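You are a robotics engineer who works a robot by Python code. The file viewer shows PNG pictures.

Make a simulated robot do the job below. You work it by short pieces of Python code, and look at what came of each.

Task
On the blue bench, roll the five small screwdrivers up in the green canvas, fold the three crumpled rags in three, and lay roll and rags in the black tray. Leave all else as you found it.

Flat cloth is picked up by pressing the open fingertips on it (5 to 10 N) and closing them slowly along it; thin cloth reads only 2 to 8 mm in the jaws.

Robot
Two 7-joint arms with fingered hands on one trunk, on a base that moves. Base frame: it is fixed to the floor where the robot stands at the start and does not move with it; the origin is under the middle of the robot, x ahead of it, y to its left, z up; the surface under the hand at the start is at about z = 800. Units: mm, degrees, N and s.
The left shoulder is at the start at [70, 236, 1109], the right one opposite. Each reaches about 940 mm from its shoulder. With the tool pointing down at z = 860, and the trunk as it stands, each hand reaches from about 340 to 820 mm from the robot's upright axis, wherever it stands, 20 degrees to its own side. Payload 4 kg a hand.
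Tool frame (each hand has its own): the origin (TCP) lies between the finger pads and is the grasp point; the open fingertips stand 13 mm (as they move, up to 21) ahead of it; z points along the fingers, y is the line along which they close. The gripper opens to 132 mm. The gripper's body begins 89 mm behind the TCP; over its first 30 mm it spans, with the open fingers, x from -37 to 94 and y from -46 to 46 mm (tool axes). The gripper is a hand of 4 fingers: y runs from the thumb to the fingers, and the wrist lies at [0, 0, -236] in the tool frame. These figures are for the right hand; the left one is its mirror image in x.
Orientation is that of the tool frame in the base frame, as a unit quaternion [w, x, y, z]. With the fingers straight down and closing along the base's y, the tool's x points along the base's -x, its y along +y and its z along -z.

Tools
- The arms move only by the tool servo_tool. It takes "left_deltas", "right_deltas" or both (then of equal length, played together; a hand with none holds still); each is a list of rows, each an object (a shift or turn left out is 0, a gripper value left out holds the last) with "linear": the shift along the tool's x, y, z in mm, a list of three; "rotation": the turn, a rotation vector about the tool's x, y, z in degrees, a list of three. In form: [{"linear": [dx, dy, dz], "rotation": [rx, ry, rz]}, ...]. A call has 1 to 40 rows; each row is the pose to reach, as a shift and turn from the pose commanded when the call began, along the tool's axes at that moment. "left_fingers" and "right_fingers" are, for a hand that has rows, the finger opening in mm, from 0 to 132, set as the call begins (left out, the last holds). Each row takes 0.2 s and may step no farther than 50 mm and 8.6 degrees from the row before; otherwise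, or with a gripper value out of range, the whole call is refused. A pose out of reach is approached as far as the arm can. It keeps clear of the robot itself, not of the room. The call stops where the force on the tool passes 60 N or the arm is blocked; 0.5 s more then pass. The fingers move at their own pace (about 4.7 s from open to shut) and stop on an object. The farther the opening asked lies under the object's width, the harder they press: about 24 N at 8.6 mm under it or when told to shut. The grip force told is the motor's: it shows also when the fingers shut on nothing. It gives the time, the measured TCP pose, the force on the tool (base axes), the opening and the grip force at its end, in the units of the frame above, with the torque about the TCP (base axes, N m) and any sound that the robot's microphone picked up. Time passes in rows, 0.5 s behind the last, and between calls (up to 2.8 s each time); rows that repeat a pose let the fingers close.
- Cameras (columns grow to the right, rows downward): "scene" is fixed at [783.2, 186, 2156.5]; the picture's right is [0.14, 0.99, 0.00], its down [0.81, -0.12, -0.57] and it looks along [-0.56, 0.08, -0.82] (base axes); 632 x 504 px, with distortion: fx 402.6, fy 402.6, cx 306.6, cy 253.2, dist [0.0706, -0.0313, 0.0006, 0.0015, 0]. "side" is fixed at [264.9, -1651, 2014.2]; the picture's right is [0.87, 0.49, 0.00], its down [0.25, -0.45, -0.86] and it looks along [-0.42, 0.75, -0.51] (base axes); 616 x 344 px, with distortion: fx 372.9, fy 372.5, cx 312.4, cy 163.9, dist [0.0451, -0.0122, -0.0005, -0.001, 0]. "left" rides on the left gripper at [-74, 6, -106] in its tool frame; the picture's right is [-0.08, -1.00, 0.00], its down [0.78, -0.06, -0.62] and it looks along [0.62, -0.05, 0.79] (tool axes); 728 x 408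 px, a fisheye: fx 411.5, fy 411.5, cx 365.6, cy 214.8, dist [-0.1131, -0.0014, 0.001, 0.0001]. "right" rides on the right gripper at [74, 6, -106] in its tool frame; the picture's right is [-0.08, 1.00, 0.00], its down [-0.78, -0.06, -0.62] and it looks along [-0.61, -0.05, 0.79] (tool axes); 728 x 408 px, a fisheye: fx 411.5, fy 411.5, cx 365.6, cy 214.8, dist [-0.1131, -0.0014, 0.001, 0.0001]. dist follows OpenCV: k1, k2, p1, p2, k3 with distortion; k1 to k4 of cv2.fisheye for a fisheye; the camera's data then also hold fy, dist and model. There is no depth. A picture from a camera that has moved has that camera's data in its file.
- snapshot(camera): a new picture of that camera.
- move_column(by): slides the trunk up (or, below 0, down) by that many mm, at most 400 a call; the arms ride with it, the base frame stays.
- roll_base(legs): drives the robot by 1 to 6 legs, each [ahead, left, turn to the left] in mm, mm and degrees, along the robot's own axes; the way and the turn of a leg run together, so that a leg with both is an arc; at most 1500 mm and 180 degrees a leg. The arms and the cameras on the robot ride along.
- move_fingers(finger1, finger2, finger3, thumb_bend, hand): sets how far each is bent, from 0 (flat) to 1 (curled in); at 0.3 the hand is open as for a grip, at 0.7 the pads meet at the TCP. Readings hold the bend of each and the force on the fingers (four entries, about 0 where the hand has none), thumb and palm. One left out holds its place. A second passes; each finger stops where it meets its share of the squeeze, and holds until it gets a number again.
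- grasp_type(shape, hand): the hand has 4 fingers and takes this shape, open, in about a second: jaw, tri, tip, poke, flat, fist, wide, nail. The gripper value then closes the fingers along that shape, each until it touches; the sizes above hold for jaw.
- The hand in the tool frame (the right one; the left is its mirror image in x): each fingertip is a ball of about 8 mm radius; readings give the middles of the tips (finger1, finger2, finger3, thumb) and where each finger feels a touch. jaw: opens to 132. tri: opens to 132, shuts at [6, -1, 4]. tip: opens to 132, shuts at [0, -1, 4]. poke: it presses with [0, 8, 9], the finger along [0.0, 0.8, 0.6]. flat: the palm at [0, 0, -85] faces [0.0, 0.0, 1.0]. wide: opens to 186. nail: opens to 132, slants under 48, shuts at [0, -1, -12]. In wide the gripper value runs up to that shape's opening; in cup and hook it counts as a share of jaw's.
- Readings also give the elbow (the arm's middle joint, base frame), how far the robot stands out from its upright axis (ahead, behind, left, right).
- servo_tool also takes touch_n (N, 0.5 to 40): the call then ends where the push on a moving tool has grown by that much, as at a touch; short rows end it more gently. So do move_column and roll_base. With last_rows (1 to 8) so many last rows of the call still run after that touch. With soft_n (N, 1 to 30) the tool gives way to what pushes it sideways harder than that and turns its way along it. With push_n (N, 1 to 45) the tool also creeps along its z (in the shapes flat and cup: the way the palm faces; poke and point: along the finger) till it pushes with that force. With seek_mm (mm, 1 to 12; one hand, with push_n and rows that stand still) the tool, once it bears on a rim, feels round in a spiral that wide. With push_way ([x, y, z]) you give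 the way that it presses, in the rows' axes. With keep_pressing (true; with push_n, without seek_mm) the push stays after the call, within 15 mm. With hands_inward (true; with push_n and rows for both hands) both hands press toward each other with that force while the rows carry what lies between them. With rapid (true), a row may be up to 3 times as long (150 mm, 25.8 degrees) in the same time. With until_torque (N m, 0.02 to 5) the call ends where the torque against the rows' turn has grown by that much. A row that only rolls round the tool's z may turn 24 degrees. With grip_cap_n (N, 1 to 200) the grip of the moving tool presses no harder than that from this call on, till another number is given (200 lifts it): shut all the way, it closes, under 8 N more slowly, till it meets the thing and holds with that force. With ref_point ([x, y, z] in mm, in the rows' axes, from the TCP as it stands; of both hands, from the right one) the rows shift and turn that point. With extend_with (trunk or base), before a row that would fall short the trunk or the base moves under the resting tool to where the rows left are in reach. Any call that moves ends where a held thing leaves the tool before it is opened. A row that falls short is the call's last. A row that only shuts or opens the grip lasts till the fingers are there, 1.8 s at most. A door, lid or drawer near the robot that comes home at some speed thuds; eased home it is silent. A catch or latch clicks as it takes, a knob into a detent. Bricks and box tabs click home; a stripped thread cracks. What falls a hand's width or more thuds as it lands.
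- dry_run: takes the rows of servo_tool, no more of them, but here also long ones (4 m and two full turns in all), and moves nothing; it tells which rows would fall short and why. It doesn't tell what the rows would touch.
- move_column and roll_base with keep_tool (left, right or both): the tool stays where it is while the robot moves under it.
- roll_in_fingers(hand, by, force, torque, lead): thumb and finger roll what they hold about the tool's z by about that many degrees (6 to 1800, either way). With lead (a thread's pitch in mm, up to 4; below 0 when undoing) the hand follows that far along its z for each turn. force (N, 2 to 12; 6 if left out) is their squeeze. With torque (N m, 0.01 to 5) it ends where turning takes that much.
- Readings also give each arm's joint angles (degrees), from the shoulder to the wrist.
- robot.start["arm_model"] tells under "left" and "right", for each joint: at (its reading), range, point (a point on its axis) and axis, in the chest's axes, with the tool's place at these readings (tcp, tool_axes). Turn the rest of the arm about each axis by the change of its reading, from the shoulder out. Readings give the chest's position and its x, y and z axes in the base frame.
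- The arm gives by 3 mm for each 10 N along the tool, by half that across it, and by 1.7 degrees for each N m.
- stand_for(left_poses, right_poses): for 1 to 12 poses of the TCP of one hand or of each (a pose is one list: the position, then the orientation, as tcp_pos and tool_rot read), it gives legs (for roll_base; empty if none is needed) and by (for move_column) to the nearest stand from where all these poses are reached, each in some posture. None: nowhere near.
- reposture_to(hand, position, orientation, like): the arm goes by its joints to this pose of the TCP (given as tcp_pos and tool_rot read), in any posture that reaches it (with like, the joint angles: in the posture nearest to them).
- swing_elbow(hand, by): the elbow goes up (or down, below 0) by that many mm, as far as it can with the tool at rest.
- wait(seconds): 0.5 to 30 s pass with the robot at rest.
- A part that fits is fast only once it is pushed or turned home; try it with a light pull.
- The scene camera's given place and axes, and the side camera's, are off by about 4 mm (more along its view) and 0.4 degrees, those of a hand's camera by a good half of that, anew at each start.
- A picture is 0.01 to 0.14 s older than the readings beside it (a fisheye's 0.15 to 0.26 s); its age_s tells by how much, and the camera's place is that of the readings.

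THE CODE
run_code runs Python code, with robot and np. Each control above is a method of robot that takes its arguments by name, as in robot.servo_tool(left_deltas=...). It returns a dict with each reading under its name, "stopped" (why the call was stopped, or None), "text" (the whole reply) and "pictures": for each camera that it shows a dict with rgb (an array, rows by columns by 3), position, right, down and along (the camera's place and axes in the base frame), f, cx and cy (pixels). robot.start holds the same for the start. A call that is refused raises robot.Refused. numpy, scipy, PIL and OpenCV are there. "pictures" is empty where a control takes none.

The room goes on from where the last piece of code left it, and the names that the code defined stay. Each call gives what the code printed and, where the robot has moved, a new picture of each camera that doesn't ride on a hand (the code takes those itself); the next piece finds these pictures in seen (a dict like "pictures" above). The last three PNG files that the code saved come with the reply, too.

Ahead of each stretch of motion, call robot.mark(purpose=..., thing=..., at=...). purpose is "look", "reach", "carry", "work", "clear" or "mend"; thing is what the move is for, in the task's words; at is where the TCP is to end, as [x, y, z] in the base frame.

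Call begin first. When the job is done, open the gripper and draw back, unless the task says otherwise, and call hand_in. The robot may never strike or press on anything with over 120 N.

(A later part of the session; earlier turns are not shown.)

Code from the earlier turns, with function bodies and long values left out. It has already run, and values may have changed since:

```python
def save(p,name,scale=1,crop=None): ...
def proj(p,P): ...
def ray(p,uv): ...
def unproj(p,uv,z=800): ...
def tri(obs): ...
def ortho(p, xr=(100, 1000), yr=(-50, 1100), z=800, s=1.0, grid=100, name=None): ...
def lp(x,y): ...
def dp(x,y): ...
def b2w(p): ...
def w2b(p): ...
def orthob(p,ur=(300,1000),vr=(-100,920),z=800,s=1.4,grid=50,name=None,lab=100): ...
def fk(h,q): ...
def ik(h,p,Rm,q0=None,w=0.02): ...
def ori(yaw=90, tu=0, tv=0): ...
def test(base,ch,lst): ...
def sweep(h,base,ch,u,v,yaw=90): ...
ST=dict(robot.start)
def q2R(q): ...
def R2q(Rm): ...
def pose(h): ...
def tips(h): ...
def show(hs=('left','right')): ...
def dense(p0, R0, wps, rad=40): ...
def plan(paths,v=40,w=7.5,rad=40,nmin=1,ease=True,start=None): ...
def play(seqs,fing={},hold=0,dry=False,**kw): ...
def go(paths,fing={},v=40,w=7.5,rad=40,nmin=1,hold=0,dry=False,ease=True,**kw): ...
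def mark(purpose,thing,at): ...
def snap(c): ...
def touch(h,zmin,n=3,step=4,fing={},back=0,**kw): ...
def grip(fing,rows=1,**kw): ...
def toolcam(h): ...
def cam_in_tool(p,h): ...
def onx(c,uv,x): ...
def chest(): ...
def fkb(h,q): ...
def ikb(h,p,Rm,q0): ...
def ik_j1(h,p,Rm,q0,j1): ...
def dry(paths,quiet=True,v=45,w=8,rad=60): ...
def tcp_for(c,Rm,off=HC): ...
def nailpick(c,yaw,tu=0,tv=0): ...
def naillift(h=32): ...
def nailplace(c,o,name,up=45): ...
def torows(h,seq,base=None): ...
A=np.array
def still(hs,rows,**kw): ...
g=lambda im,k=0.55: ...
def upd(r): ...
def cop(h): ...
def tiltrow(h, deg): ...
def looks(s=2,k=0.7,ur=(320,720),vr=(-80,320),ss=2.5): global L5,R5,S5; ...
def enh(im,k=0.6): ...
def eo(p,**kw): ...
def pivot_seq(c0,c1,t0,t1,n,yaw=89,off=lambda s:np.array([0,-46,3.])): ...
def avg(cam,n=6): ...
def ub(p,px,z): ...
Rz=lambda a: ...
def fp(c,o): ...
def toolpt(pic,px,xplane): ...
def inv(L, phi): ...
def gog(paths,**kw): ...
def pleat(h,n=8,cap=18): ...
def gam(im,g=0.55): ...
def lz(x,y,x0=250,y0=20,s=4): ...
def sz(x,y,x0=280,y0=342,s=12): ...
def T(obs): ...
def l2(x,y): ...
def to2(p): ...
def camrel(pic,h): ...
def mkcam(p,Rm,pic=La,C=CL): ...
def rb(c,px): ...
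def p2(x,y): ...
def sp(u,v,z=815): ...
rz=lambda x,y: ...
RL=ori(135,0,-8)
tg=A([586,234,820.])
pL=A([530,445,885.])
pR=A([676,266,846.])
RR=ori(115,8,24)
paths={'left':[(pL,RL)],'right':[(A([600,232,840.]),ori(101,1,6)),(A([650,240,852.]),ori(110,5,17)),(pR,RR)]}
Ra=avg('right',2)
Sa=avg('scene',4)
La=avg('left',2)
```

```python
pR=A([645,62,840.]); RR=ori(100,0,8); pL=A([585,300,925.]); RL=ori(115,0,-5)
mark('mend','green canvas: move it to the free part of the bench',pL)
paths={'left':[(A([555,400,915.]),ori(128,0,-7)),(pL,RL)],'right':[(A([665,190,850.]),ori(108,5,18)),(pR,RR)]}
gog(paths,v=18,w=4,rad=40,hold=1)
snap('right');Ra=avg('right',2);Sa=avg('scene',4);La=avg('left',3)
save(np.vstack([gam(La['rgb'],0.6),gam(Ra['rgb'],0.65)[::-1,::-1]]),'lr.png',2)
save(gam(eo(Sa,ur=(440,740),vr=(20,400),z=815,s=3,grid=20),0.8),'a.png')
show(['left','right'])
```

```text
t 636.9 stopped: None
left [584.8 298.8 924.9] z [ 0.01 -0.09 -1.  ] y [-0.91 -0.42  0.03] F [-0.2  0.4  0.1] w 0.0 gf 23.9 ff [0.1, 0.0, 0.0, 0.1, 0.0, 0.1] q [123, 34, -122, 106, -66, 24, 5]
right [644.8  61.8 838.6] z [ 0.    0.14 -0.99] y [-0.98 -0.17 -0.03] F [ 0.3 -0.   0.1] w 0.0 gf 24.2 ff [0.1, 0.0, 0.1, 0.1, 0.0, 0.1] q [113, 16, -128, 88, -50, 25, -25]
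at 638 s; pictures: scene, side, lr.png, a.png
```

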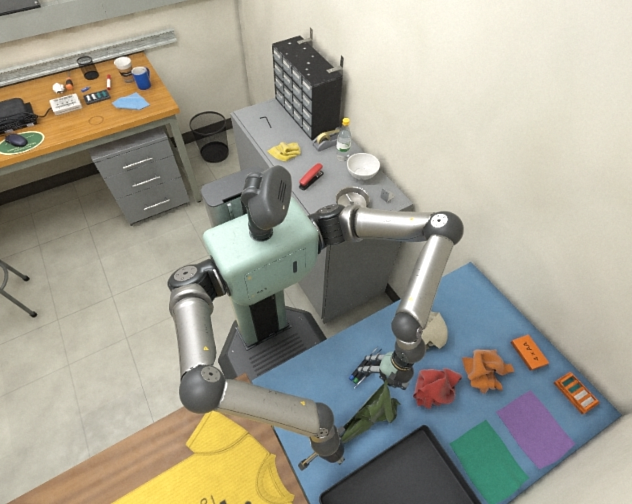

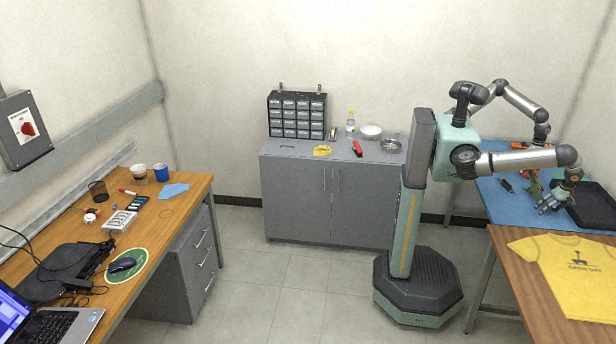

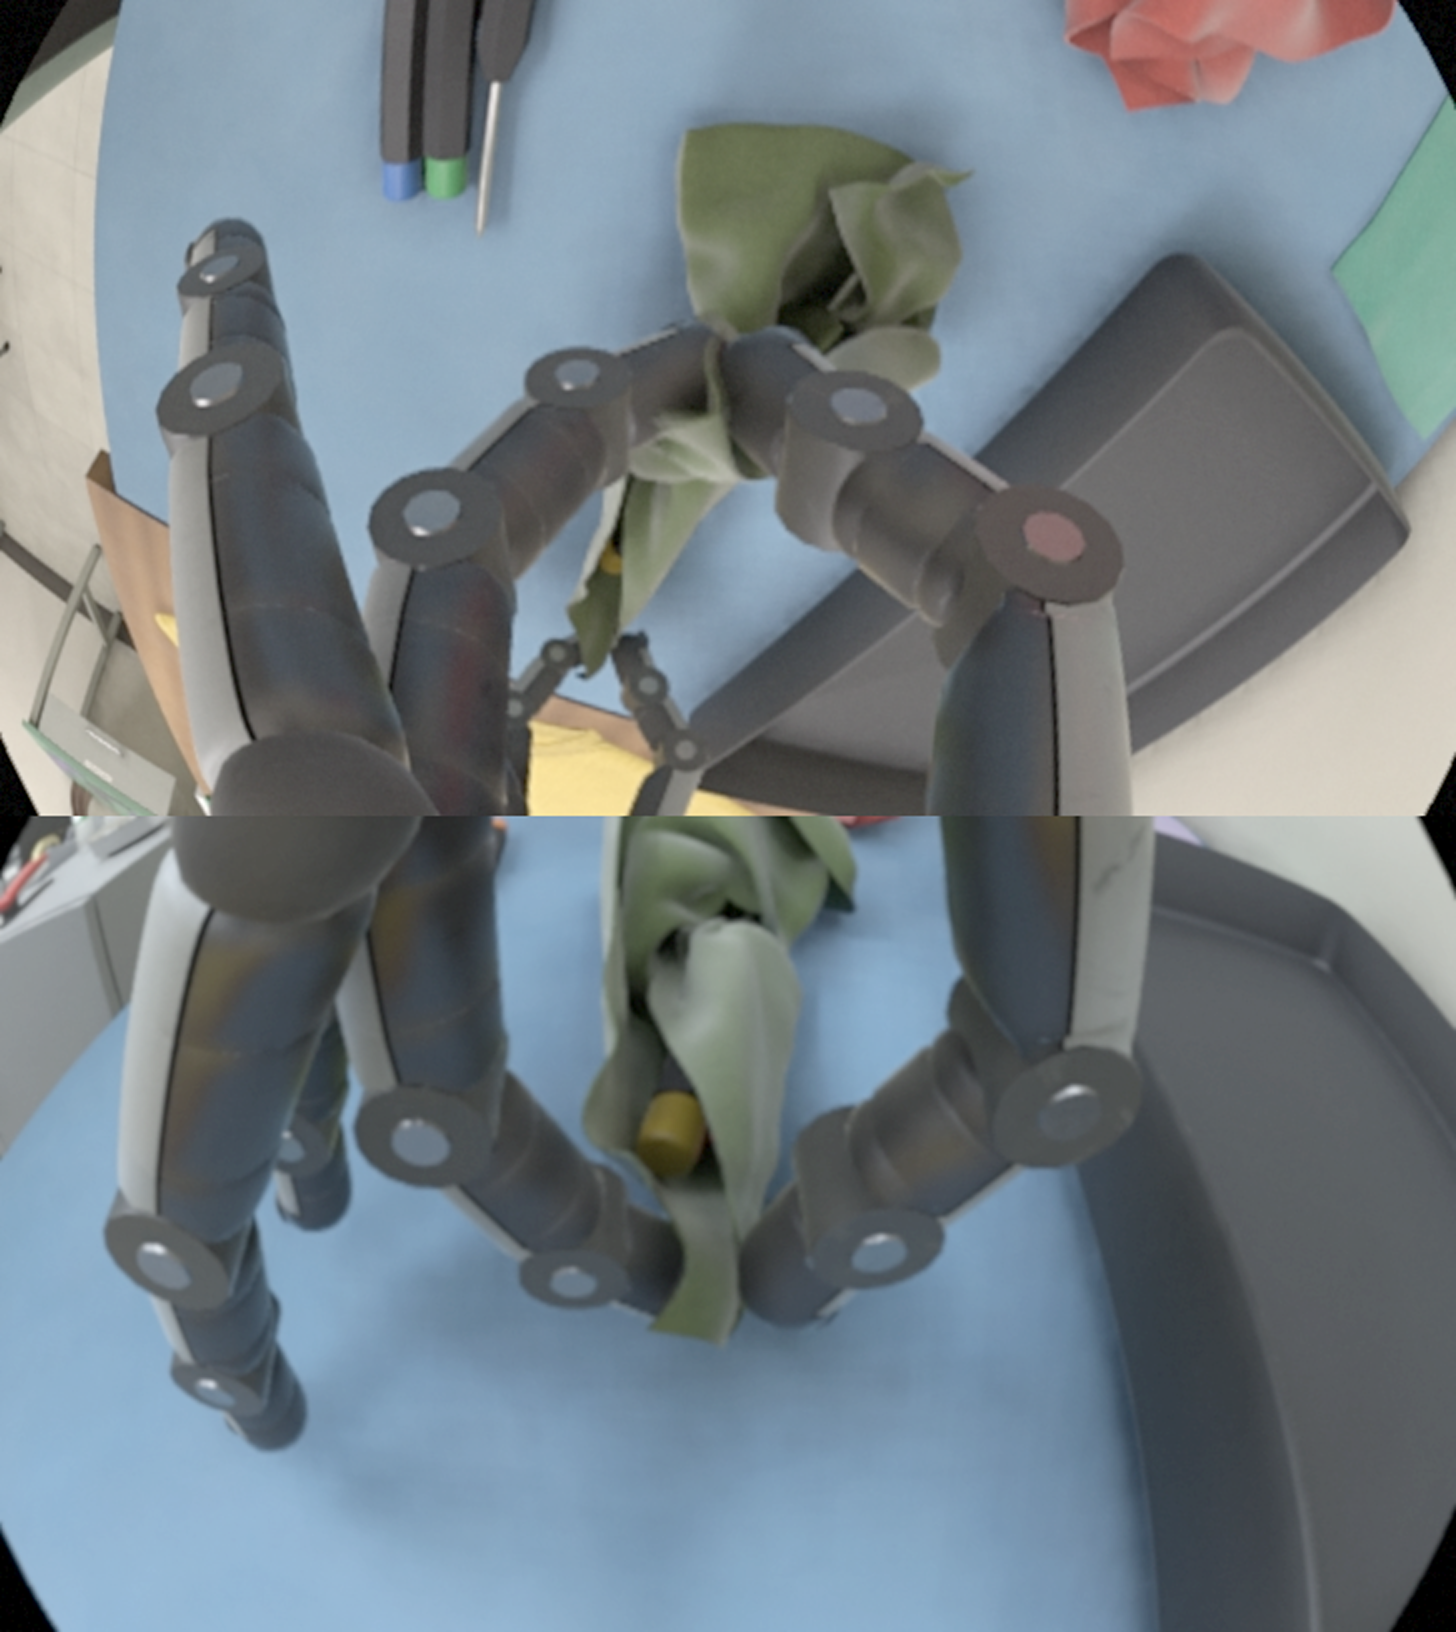

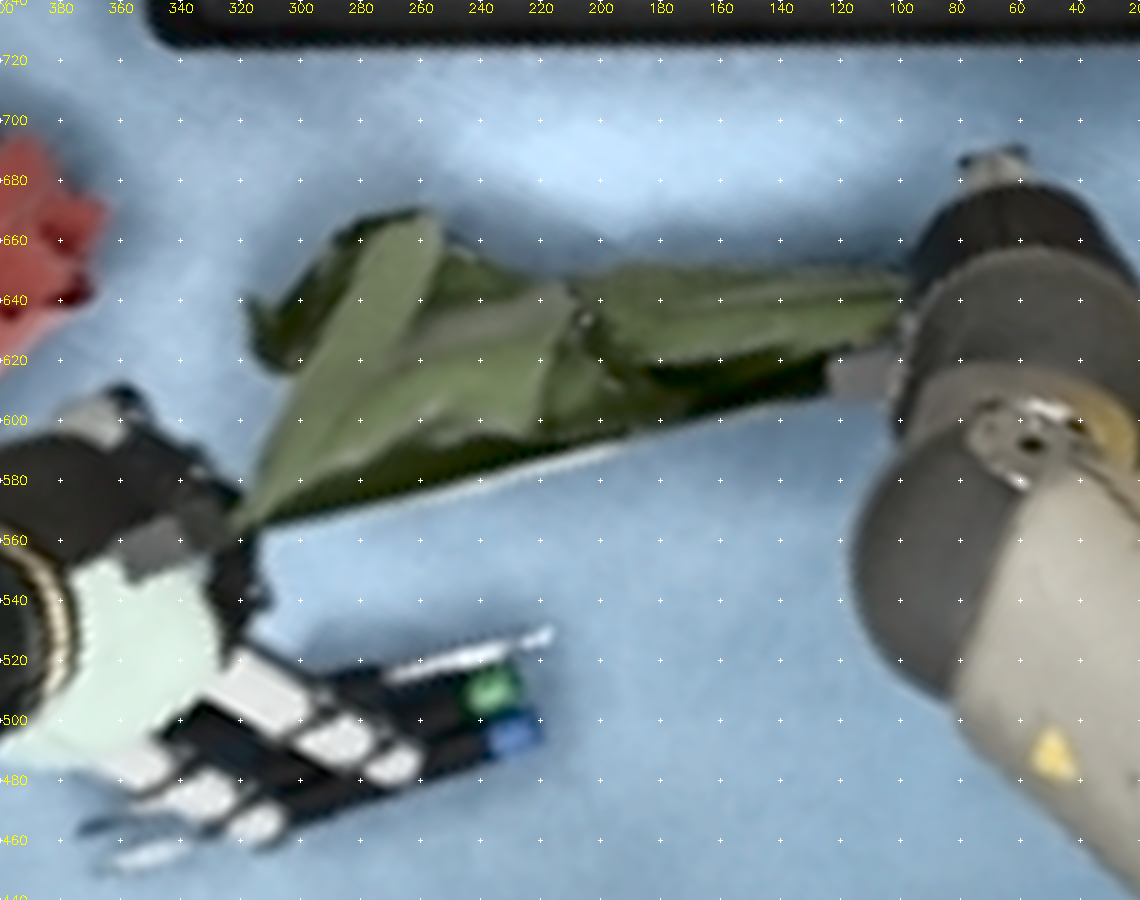

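```python
pL=A([556,335,838.]); RL=ori(115,0,-5)
mark('mend','green canvas: lay the left corner down',pL)
gog({'left':[(A([566,322,880.]),RL),(pL,RL)]},v=18,w=4,rad=25)
grip({'left':44},rows=1)
pL=A([628,312,880.]); RL=ori(100,0,-5)
mark('mend','green canvas: reach for the corner beyond the shafts',pL)
gog({'left':[(A([565,335,875.]),ori(112,0,-5)),(pL,RL)]},v=20,w=4,rad=25,hold=1)
snap('left');Sa=avg('scene',4);Lb=La;La=avg('left',4)
save(gam(La['rgb'],0.6),'l.png',2)
save(gam(eo(Sa,ur=(500,720),vr=(160,400),z=815,s=4,grid=20),0.8),'a.png')
show(['left','right'])
```

```text
t 643.3 stopped: None
left [628.2 313.1 878.9] z [-0.01 -0.09 -1.  ] y [-0.98 -0.18  0.02] F [0.4 0.3 0.3] w 44.1 gf 0.1 ff [0.0, 0.0, 0.0, 0.0, 0.0, 0.0] q [116, 31, -123, 95, -64, 23, -17]
right [645.1  61.8 838.9] z [ 0.01  0.14 -0.99] y [-0.98 -0.17 -0.03] F [0.  0.1 0.2] w 0.0 gf 24.0 ff [0.0, 0.1, 0.0, 0.1, 0.0, 0.0] q [113, 16, -128, 88, -50, 25, -25]
at 643 s; pictures: scene, side, l.png, a.png
```

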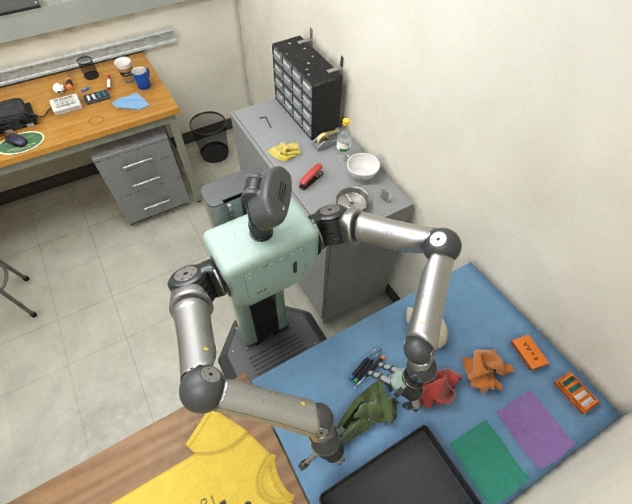

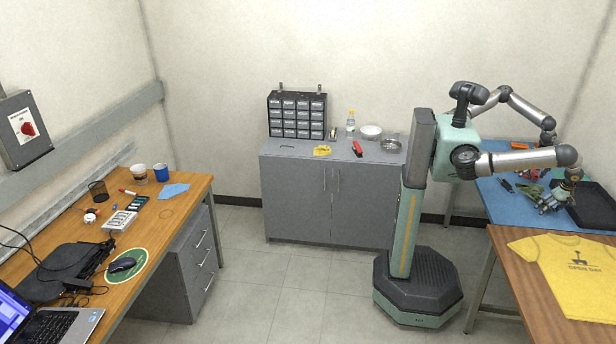

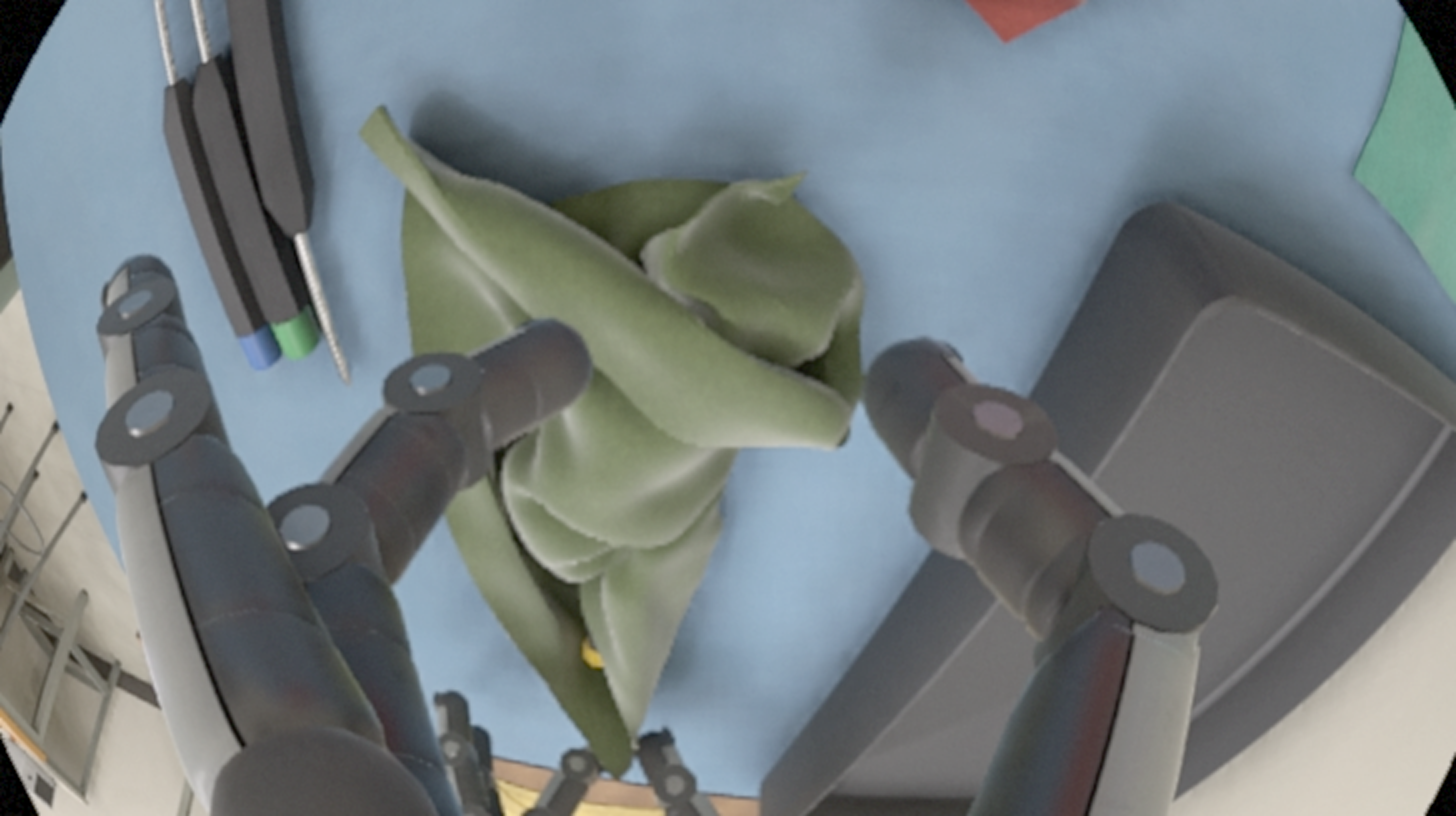

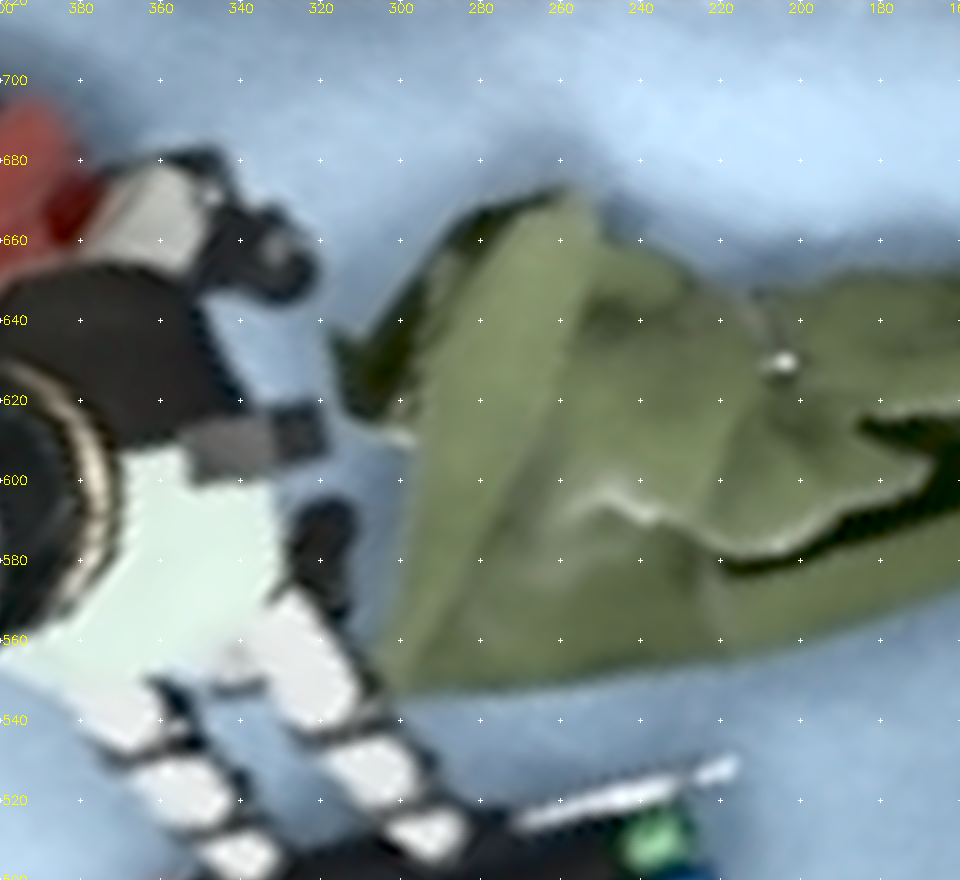

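```python
print('tip',T([(La,p2(805,172)),(Lb,p2(971,173))]))
print('corner2',T([(La,p2(643,250)),(Lb,p2(832,190))]))
print('top',T([(La,p2(745,185)),(Lb,p2(915,166))]))
print('side',T([(La,p2(862,290)),(Lb,p2(960,255))]))
print('tip S',T([(La,p2(805,172)),(Sa,sp(638,316))]))
save(np.hstack([gam(La['rgb'][60:220,290:450],0.55),gam(Lb['rgb'][50:210,350:510],0.55)]),'l.png',5)
```

```text
tip (array([639.2, 325.1, 822.7]), ([array([1.3, 4.8]), array([-0.1, -3.8])],))
corner2 (array([610.1, 298.8, 824. ]), ([array([0.9, 2.8]), array([-0.2, -2.4])],))
top (array([628.8, 314.8, 813.7]), ([array([1. , 3.5]), array([-0.1, -2.9])],))
side (array([664. , 293.2, 805.8]), ([array([-0.7, -1.4]), array([0.3, 1.2])],))
tip S (array([639. , 319.5, 806.6]), ([array([-4.6,  0.3]), array([0.6, 0.5])],))
at 643 s; pictures: l.png
```

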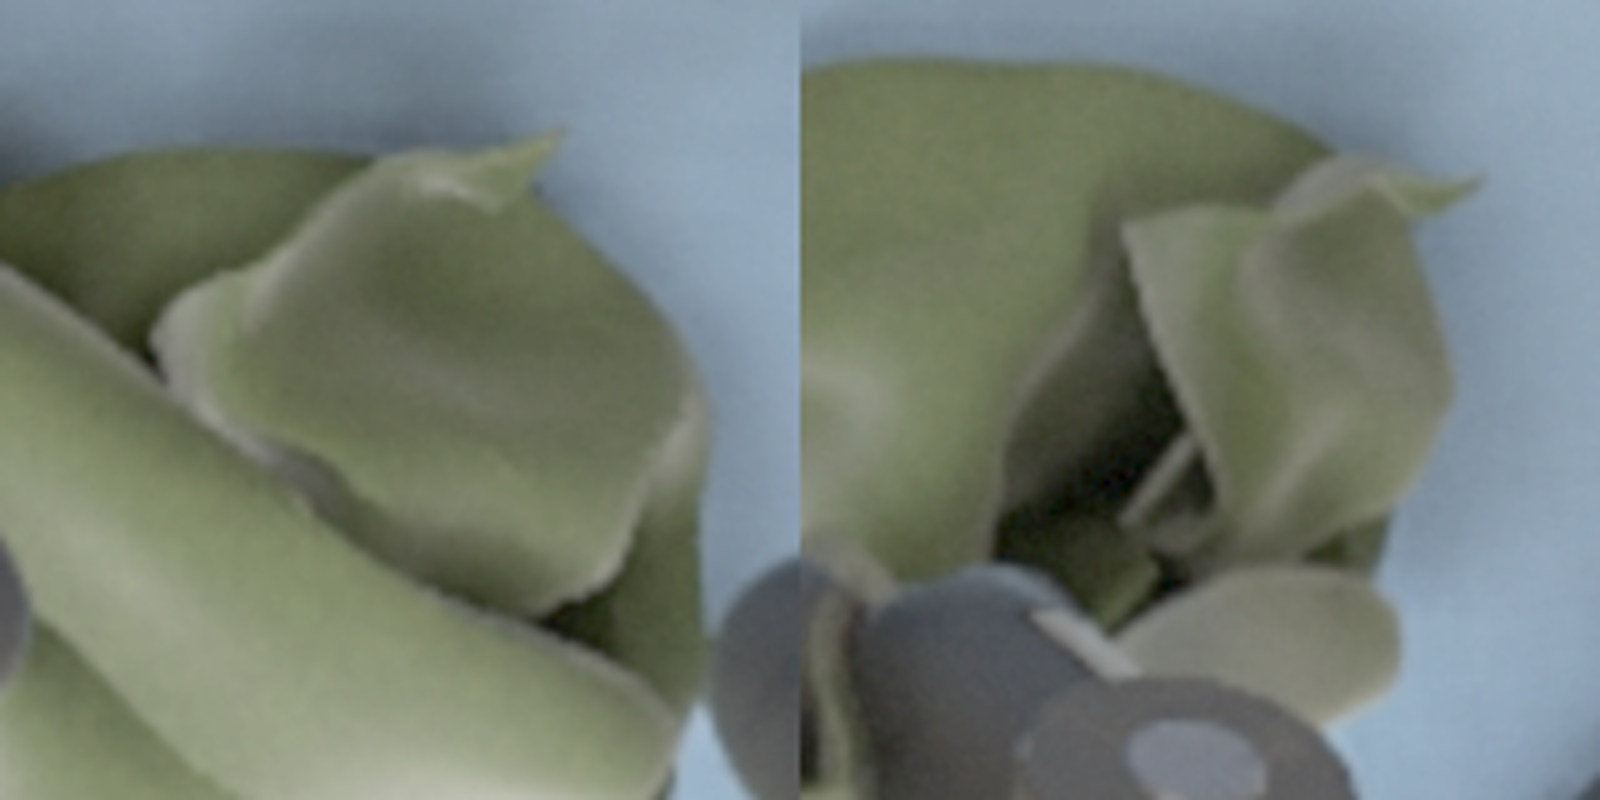

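```python
tg=A([636,305.5,820.5]); RL=ori(70,0,0)
mark('mend','green canvas: pinch the corner beyond the shafts',tg)
gog({'left':[(A([635,307,852.]),ori(72,0,0)),(tg,RL)]},fing={'left':49},v=12,w=6,rad=12)
snap('left');Lb=avg('left',2)
grip({'left':0},rows=2,grip_cap_n=24)
snap('left');La=avg('left',2)
save(np.vstack([gam(Lb['rgb'],0.6)[40:310,180:560],gam(La['rgb'],0.6)[40:310,180:560]]),'l.png',3)
show(['left','right'])
```

```text
t 649.8 stopped: None
left [635.7 305.9 821.3] z [ 0.  0. -1.] y [-0.94  0.34 -0.  ] F [0.6 0.3 1.5] w 0.0 gf 23.8 ff [0.0, 0.0, 0.1, 0.0, 0.0, 0.0] q [110, 25, -124, 91, -64, 17, -46]
right [645.2  61.7 838.9] z [ 0.    0.14 -0.99] y [-0.98 -0.17 -0.03] F [0.1 0.1 0.3] w 0.0 gf 23.9 ff [0.0, 0.0, 0.0, 0.0, 0.1, 0.0] q [113, 16, -128, 88, -50, 25, -25]
at 650 s; pictures: scene, side, l.png
```

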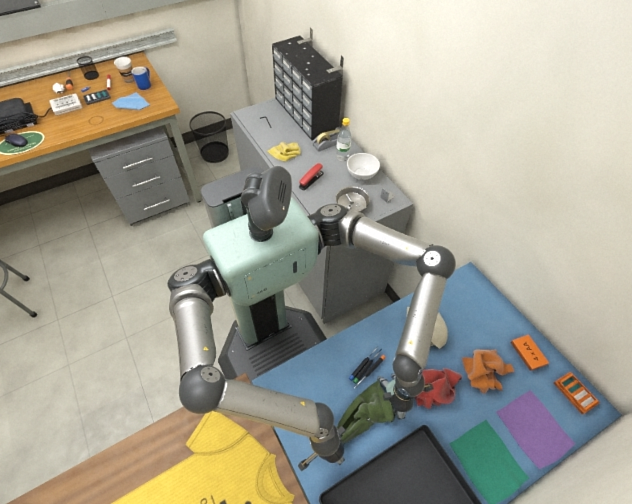

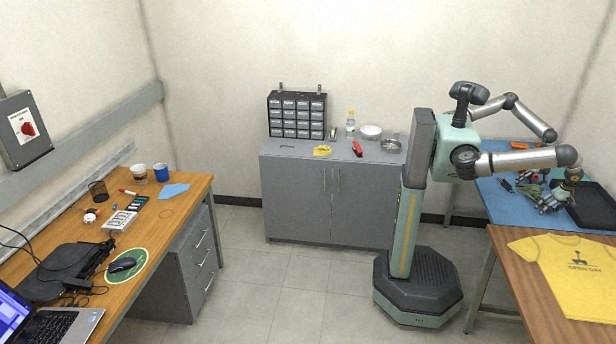

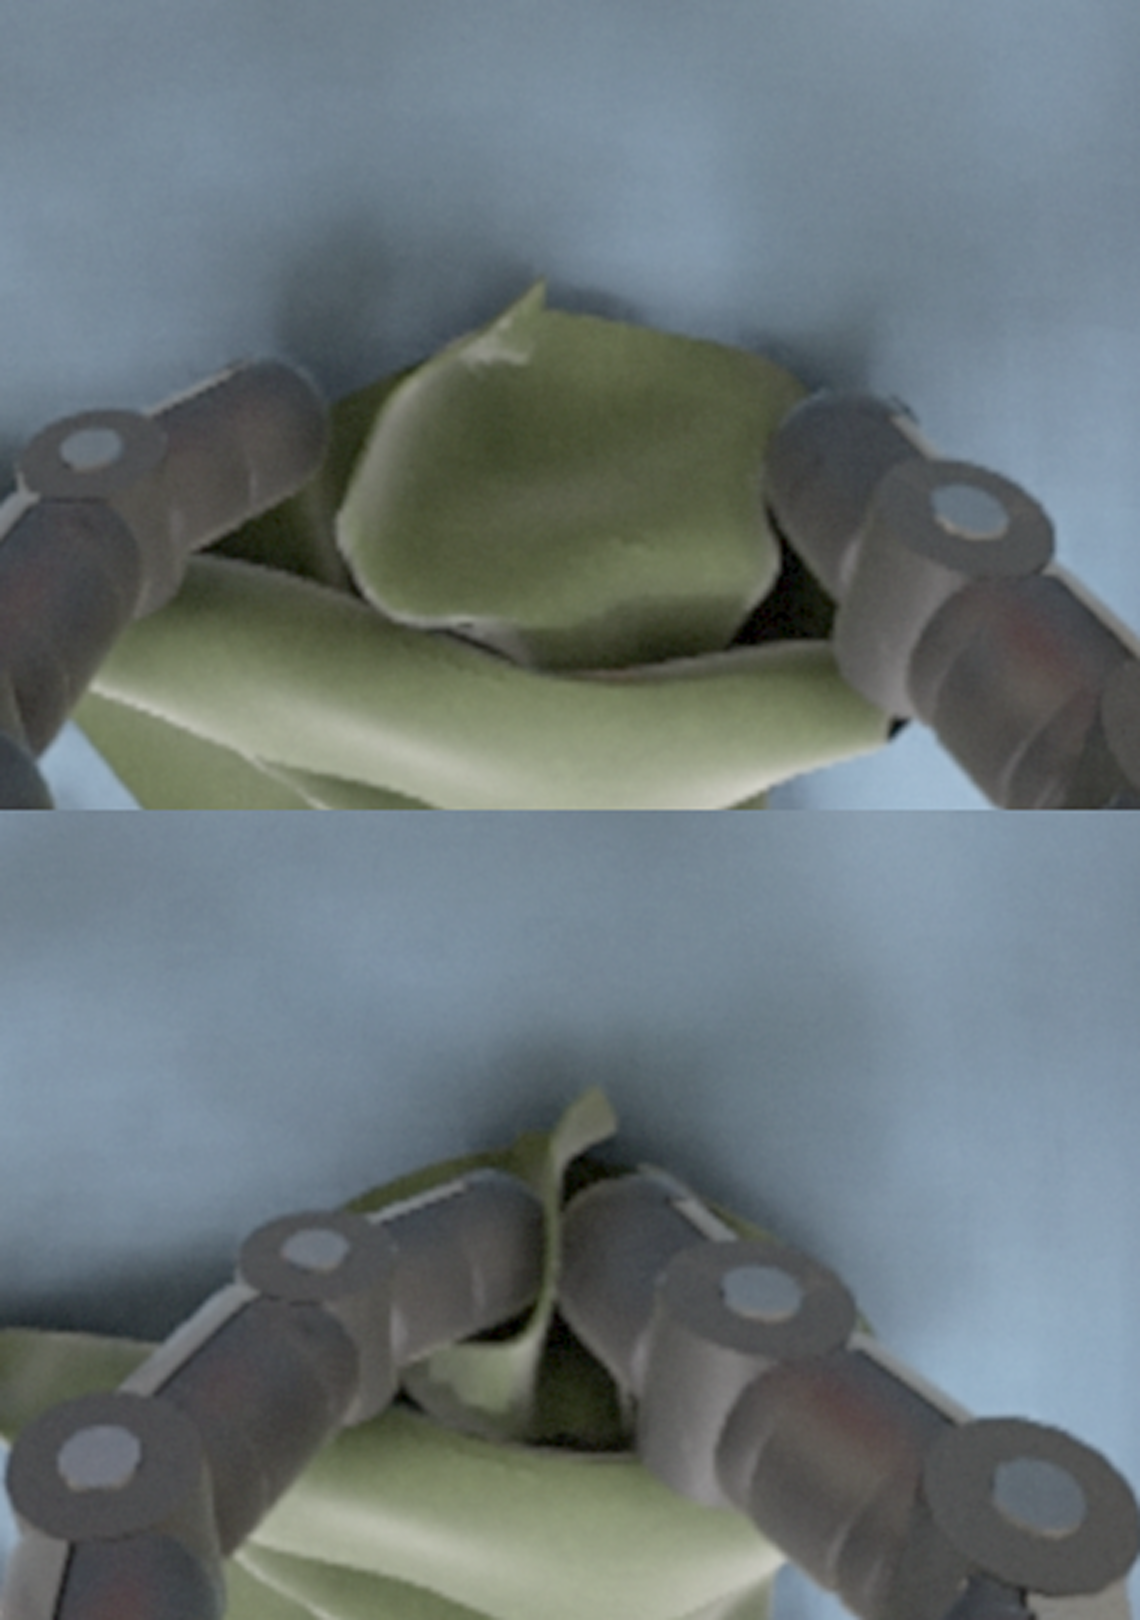

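```python
mark('mend','green canvas: stretch it to slide its folds off the shafts',A([640,20,840.]))
def FF(): return np.round(w2b(A(ST['left_force'] if 'left_force' in ST else ST['left_force_n'])),1)
print([k for k in ST.keys()])
gog({'left':[(A([634,318,838.]),ori(75,0,0))],'right':[(A([642,22,840.]),ori(97,0,8))]},v=4,w=3,hold=2)
show(['left','right'])
snap('left');La=avg('left',2);Ra=avg('right',2);Sa=avg('scene',4)
save(np.vstack([gam(La['rgb'],0.6),gam(Ra['rgb'],0.65)[::-1,::-1]]),'lr.png',2)
save(gam(eo(Sa,ur=(480,740),vr=(0,400),z=815,s=3,grid=20),0.8),'a.png')
```

```text
['stopped', 'text', 'clock', 'left_tcp_pos', 'left_tool_rot', 'left_force', 'left_moment', 'left_gripper_width', 'left_gripper_force', 'left_shape', 'left_bend', 'left_finger forces', 'left_fingertips', 'left_joint angles', 'left_elbow', 'right_tcp_pos', 'right_tool_rot', 'right_force', 'right_moment', 'right_gripper_width', 'right_gripper_force', 'right_shape', 'right_bend', 'right_finger forces', 'right_fingertips', 'right_joint angles', 'right_elbow', 'trunk travel left (down, up)', 'robot x, y, heading', 'stands out', 'chest position', 'chest axes', 'pictures', 'arm_model', "left joints allow a turn about the tool's z of", "right joints allow a turn about the tool's z of", 'stopped in row 4 (left hand)', 'left_mean force', 'right_mean force', 'stopped in row 5 (left hand)', 'left hand out of reach, approached as far as the arm can', 'stopped in row 1 (right hand)', 'stopped in row 3 (left hand)', 'stopped in row 8 (left hand)', 'stopped in row 13 (left hand)', 'stopped in row 4 (right hand)', 'stopped in row 8 (right hand)', 'right hand out of reach, approached as far as the arm can', 'heard']
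t 653.2 stopped: None
left [633.9 317.9 837.6] z [ 0.  0. -1.] y [-0.96  0.27 -0.  ] F [ 0.2 -0.6  0.9] w 0.0 gf 24.5 ff [0.0, 0.1, 0.0, 0.1, 0.1, 0.0] q [111, 28, -124, 92, -66, 18, -43]
right [641.6  22.4 840.3] z [ 0.    0.14 -0.99] y [-0.99 -0.12 -0.02] F [0.1 0.9 0.1] w 0.0 gf 23.7 ff [0.0, 0.0, 0.0, 0.0, 0.0, 0.0] q [112, 22, -126, 90, -55, 23, -27]
at 654 s; pictures: scene, side, lr.png, a.png
```

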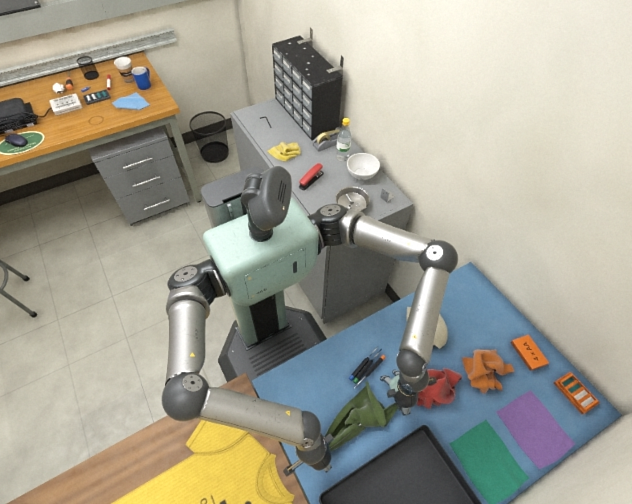

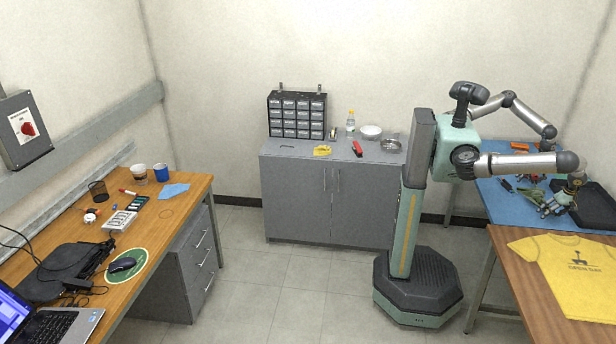

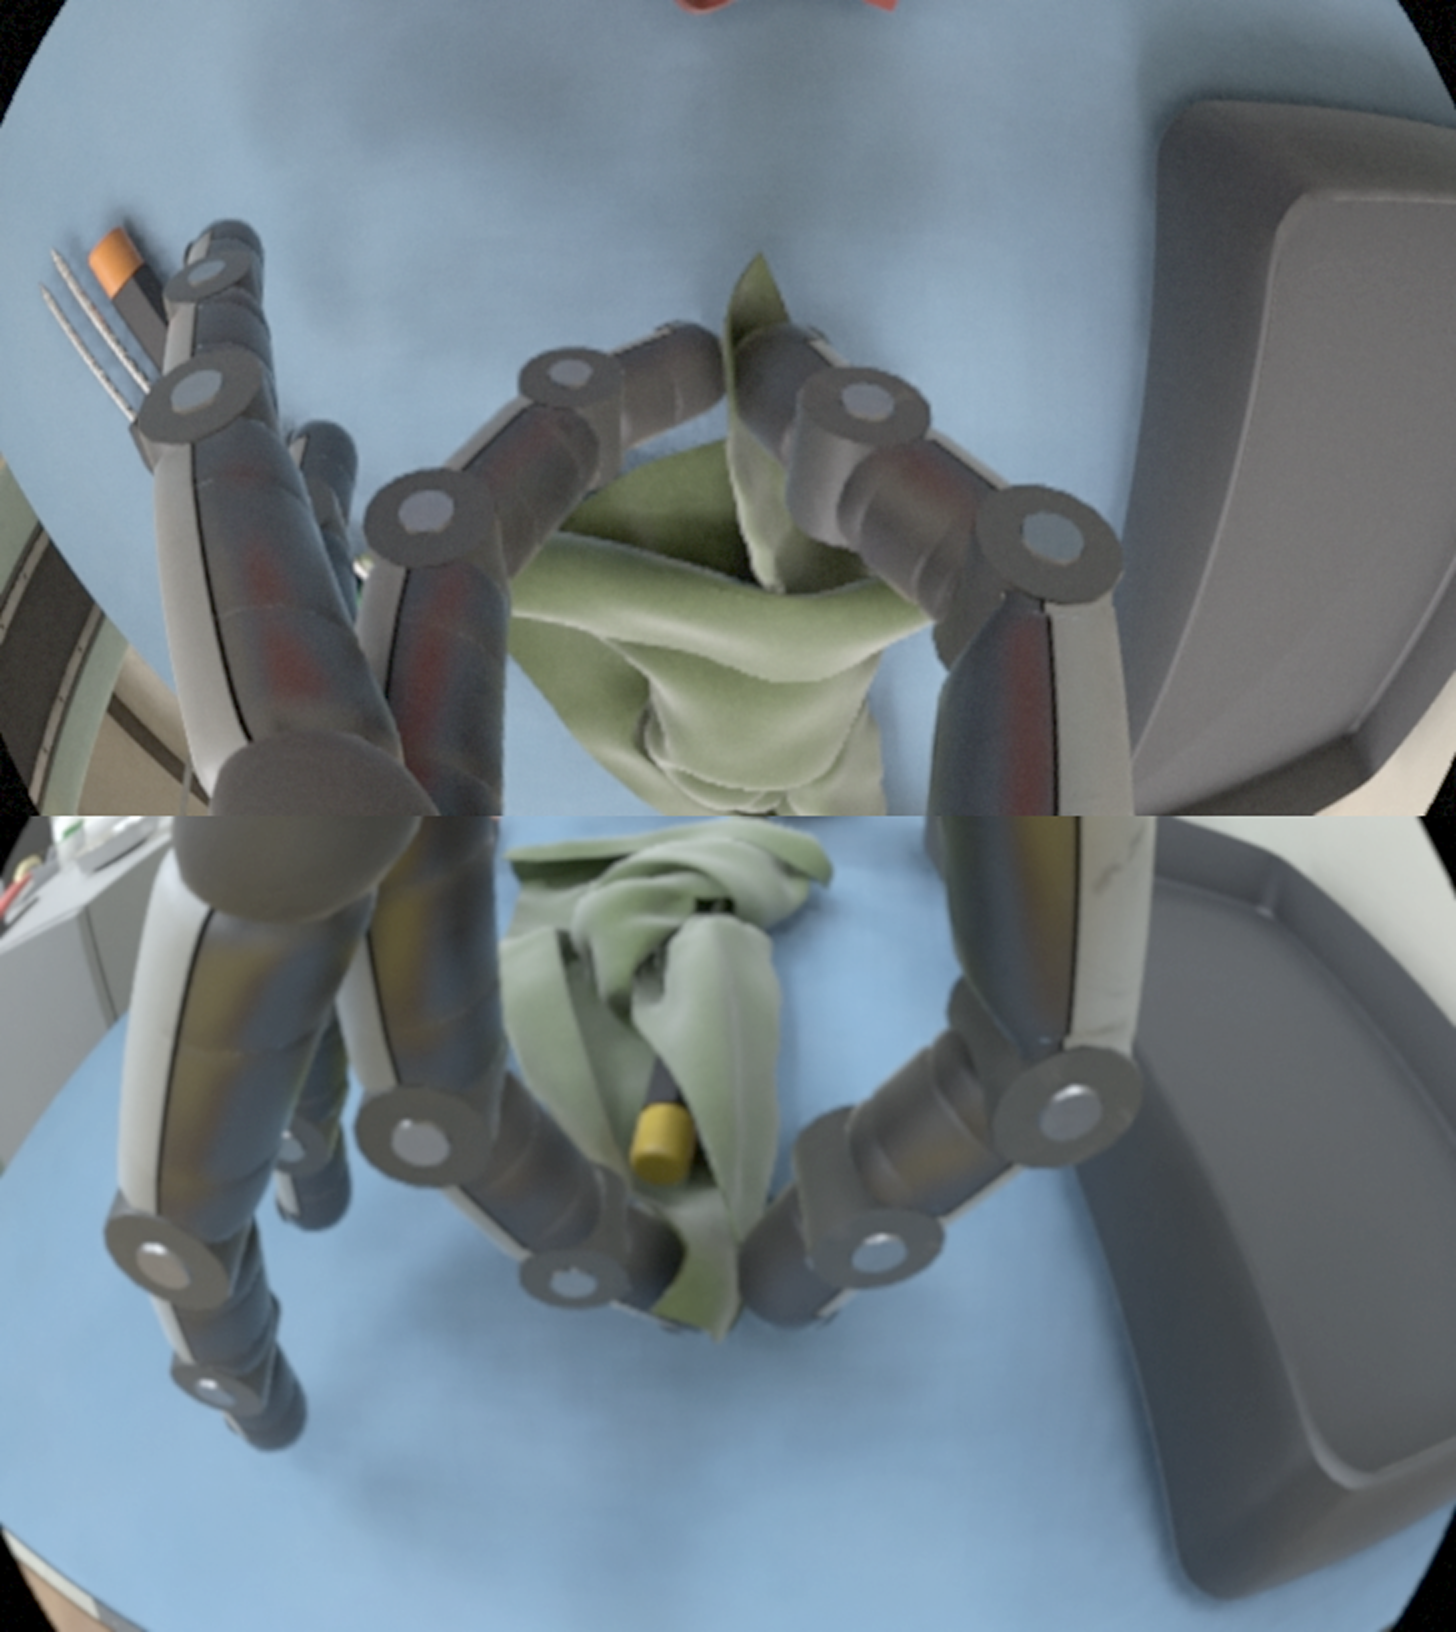

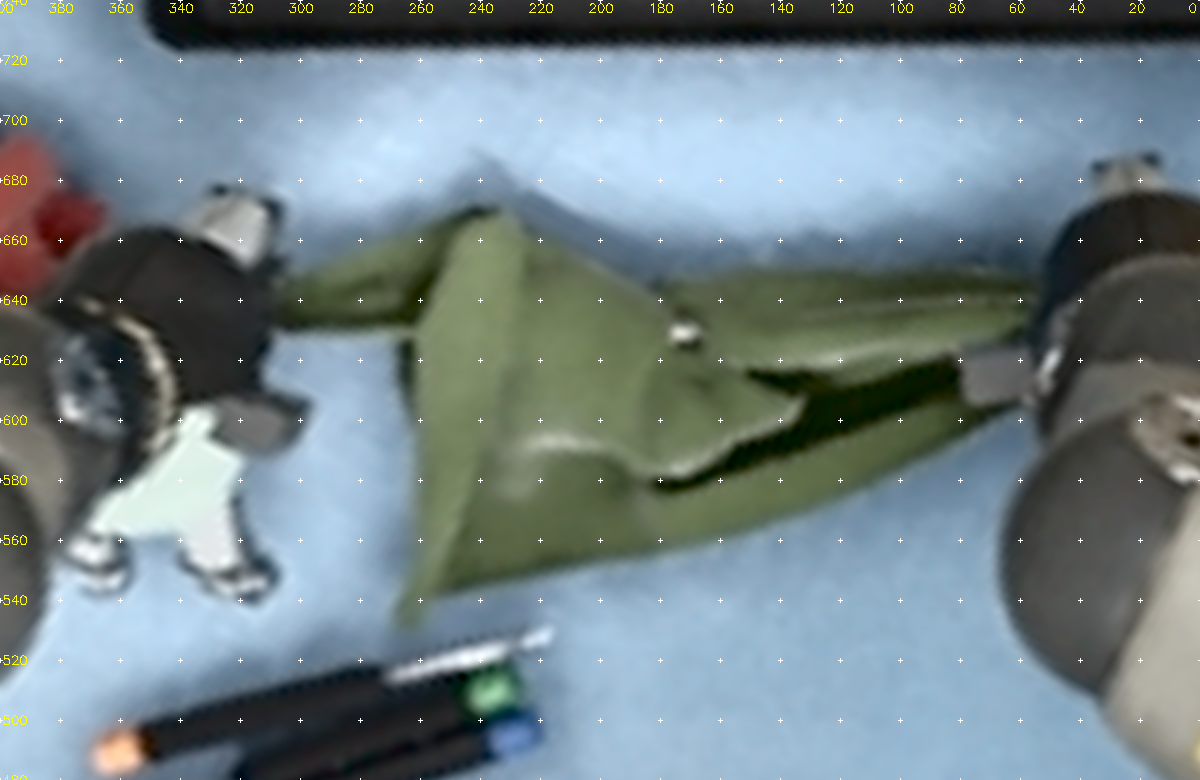

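```python
def ten():
    return np.round(w2b(A(ST['left_mean force'])),1),np.round(w2b(A(ST['right_mean force'])),1)
vl,vr=318,22
for k in range(3):
    vl+=4;vr-=8
    go({'left':[(A([634,vl,838.]),ori(78,0,0))],'right':[(A([642,vr,840.]),ori(95,0,8))]},v=4,w=3,hold=2)
    fl,fr=ten();print(vl-vr,fl,fr,ST['left_gripper_force'],ST['right_gripper_force'],ST['stopped'])
    if fr[1]>2.8 or ST['left_gripper_force']<15 or ST['right_gripper_force']<15: break
snap('left');La=avg('left',2);Ra=avg('right',2);Sa=avg('scene',4)
save(np.vstack([gam(La['rgb'],0.6),gam(Ra['rgb'],0.65)[::-1,::-1]]),'lr.png',2)
save(gam(eo(Sa,ur=(480,740),vr=(-20,380),z=815,s=3,grid=20),0.8),'a.png')
```

```text
308 [ 0.3 -1.6  0.8] [0.3 1.8 0.4] 23.7 23.8 None
320 [ 0.3 -3.7  1. ] [0.1 4.3 0.2] 24.1 23.9 None
at 660 s; pictures: scene, side, lr.png, a.png
```

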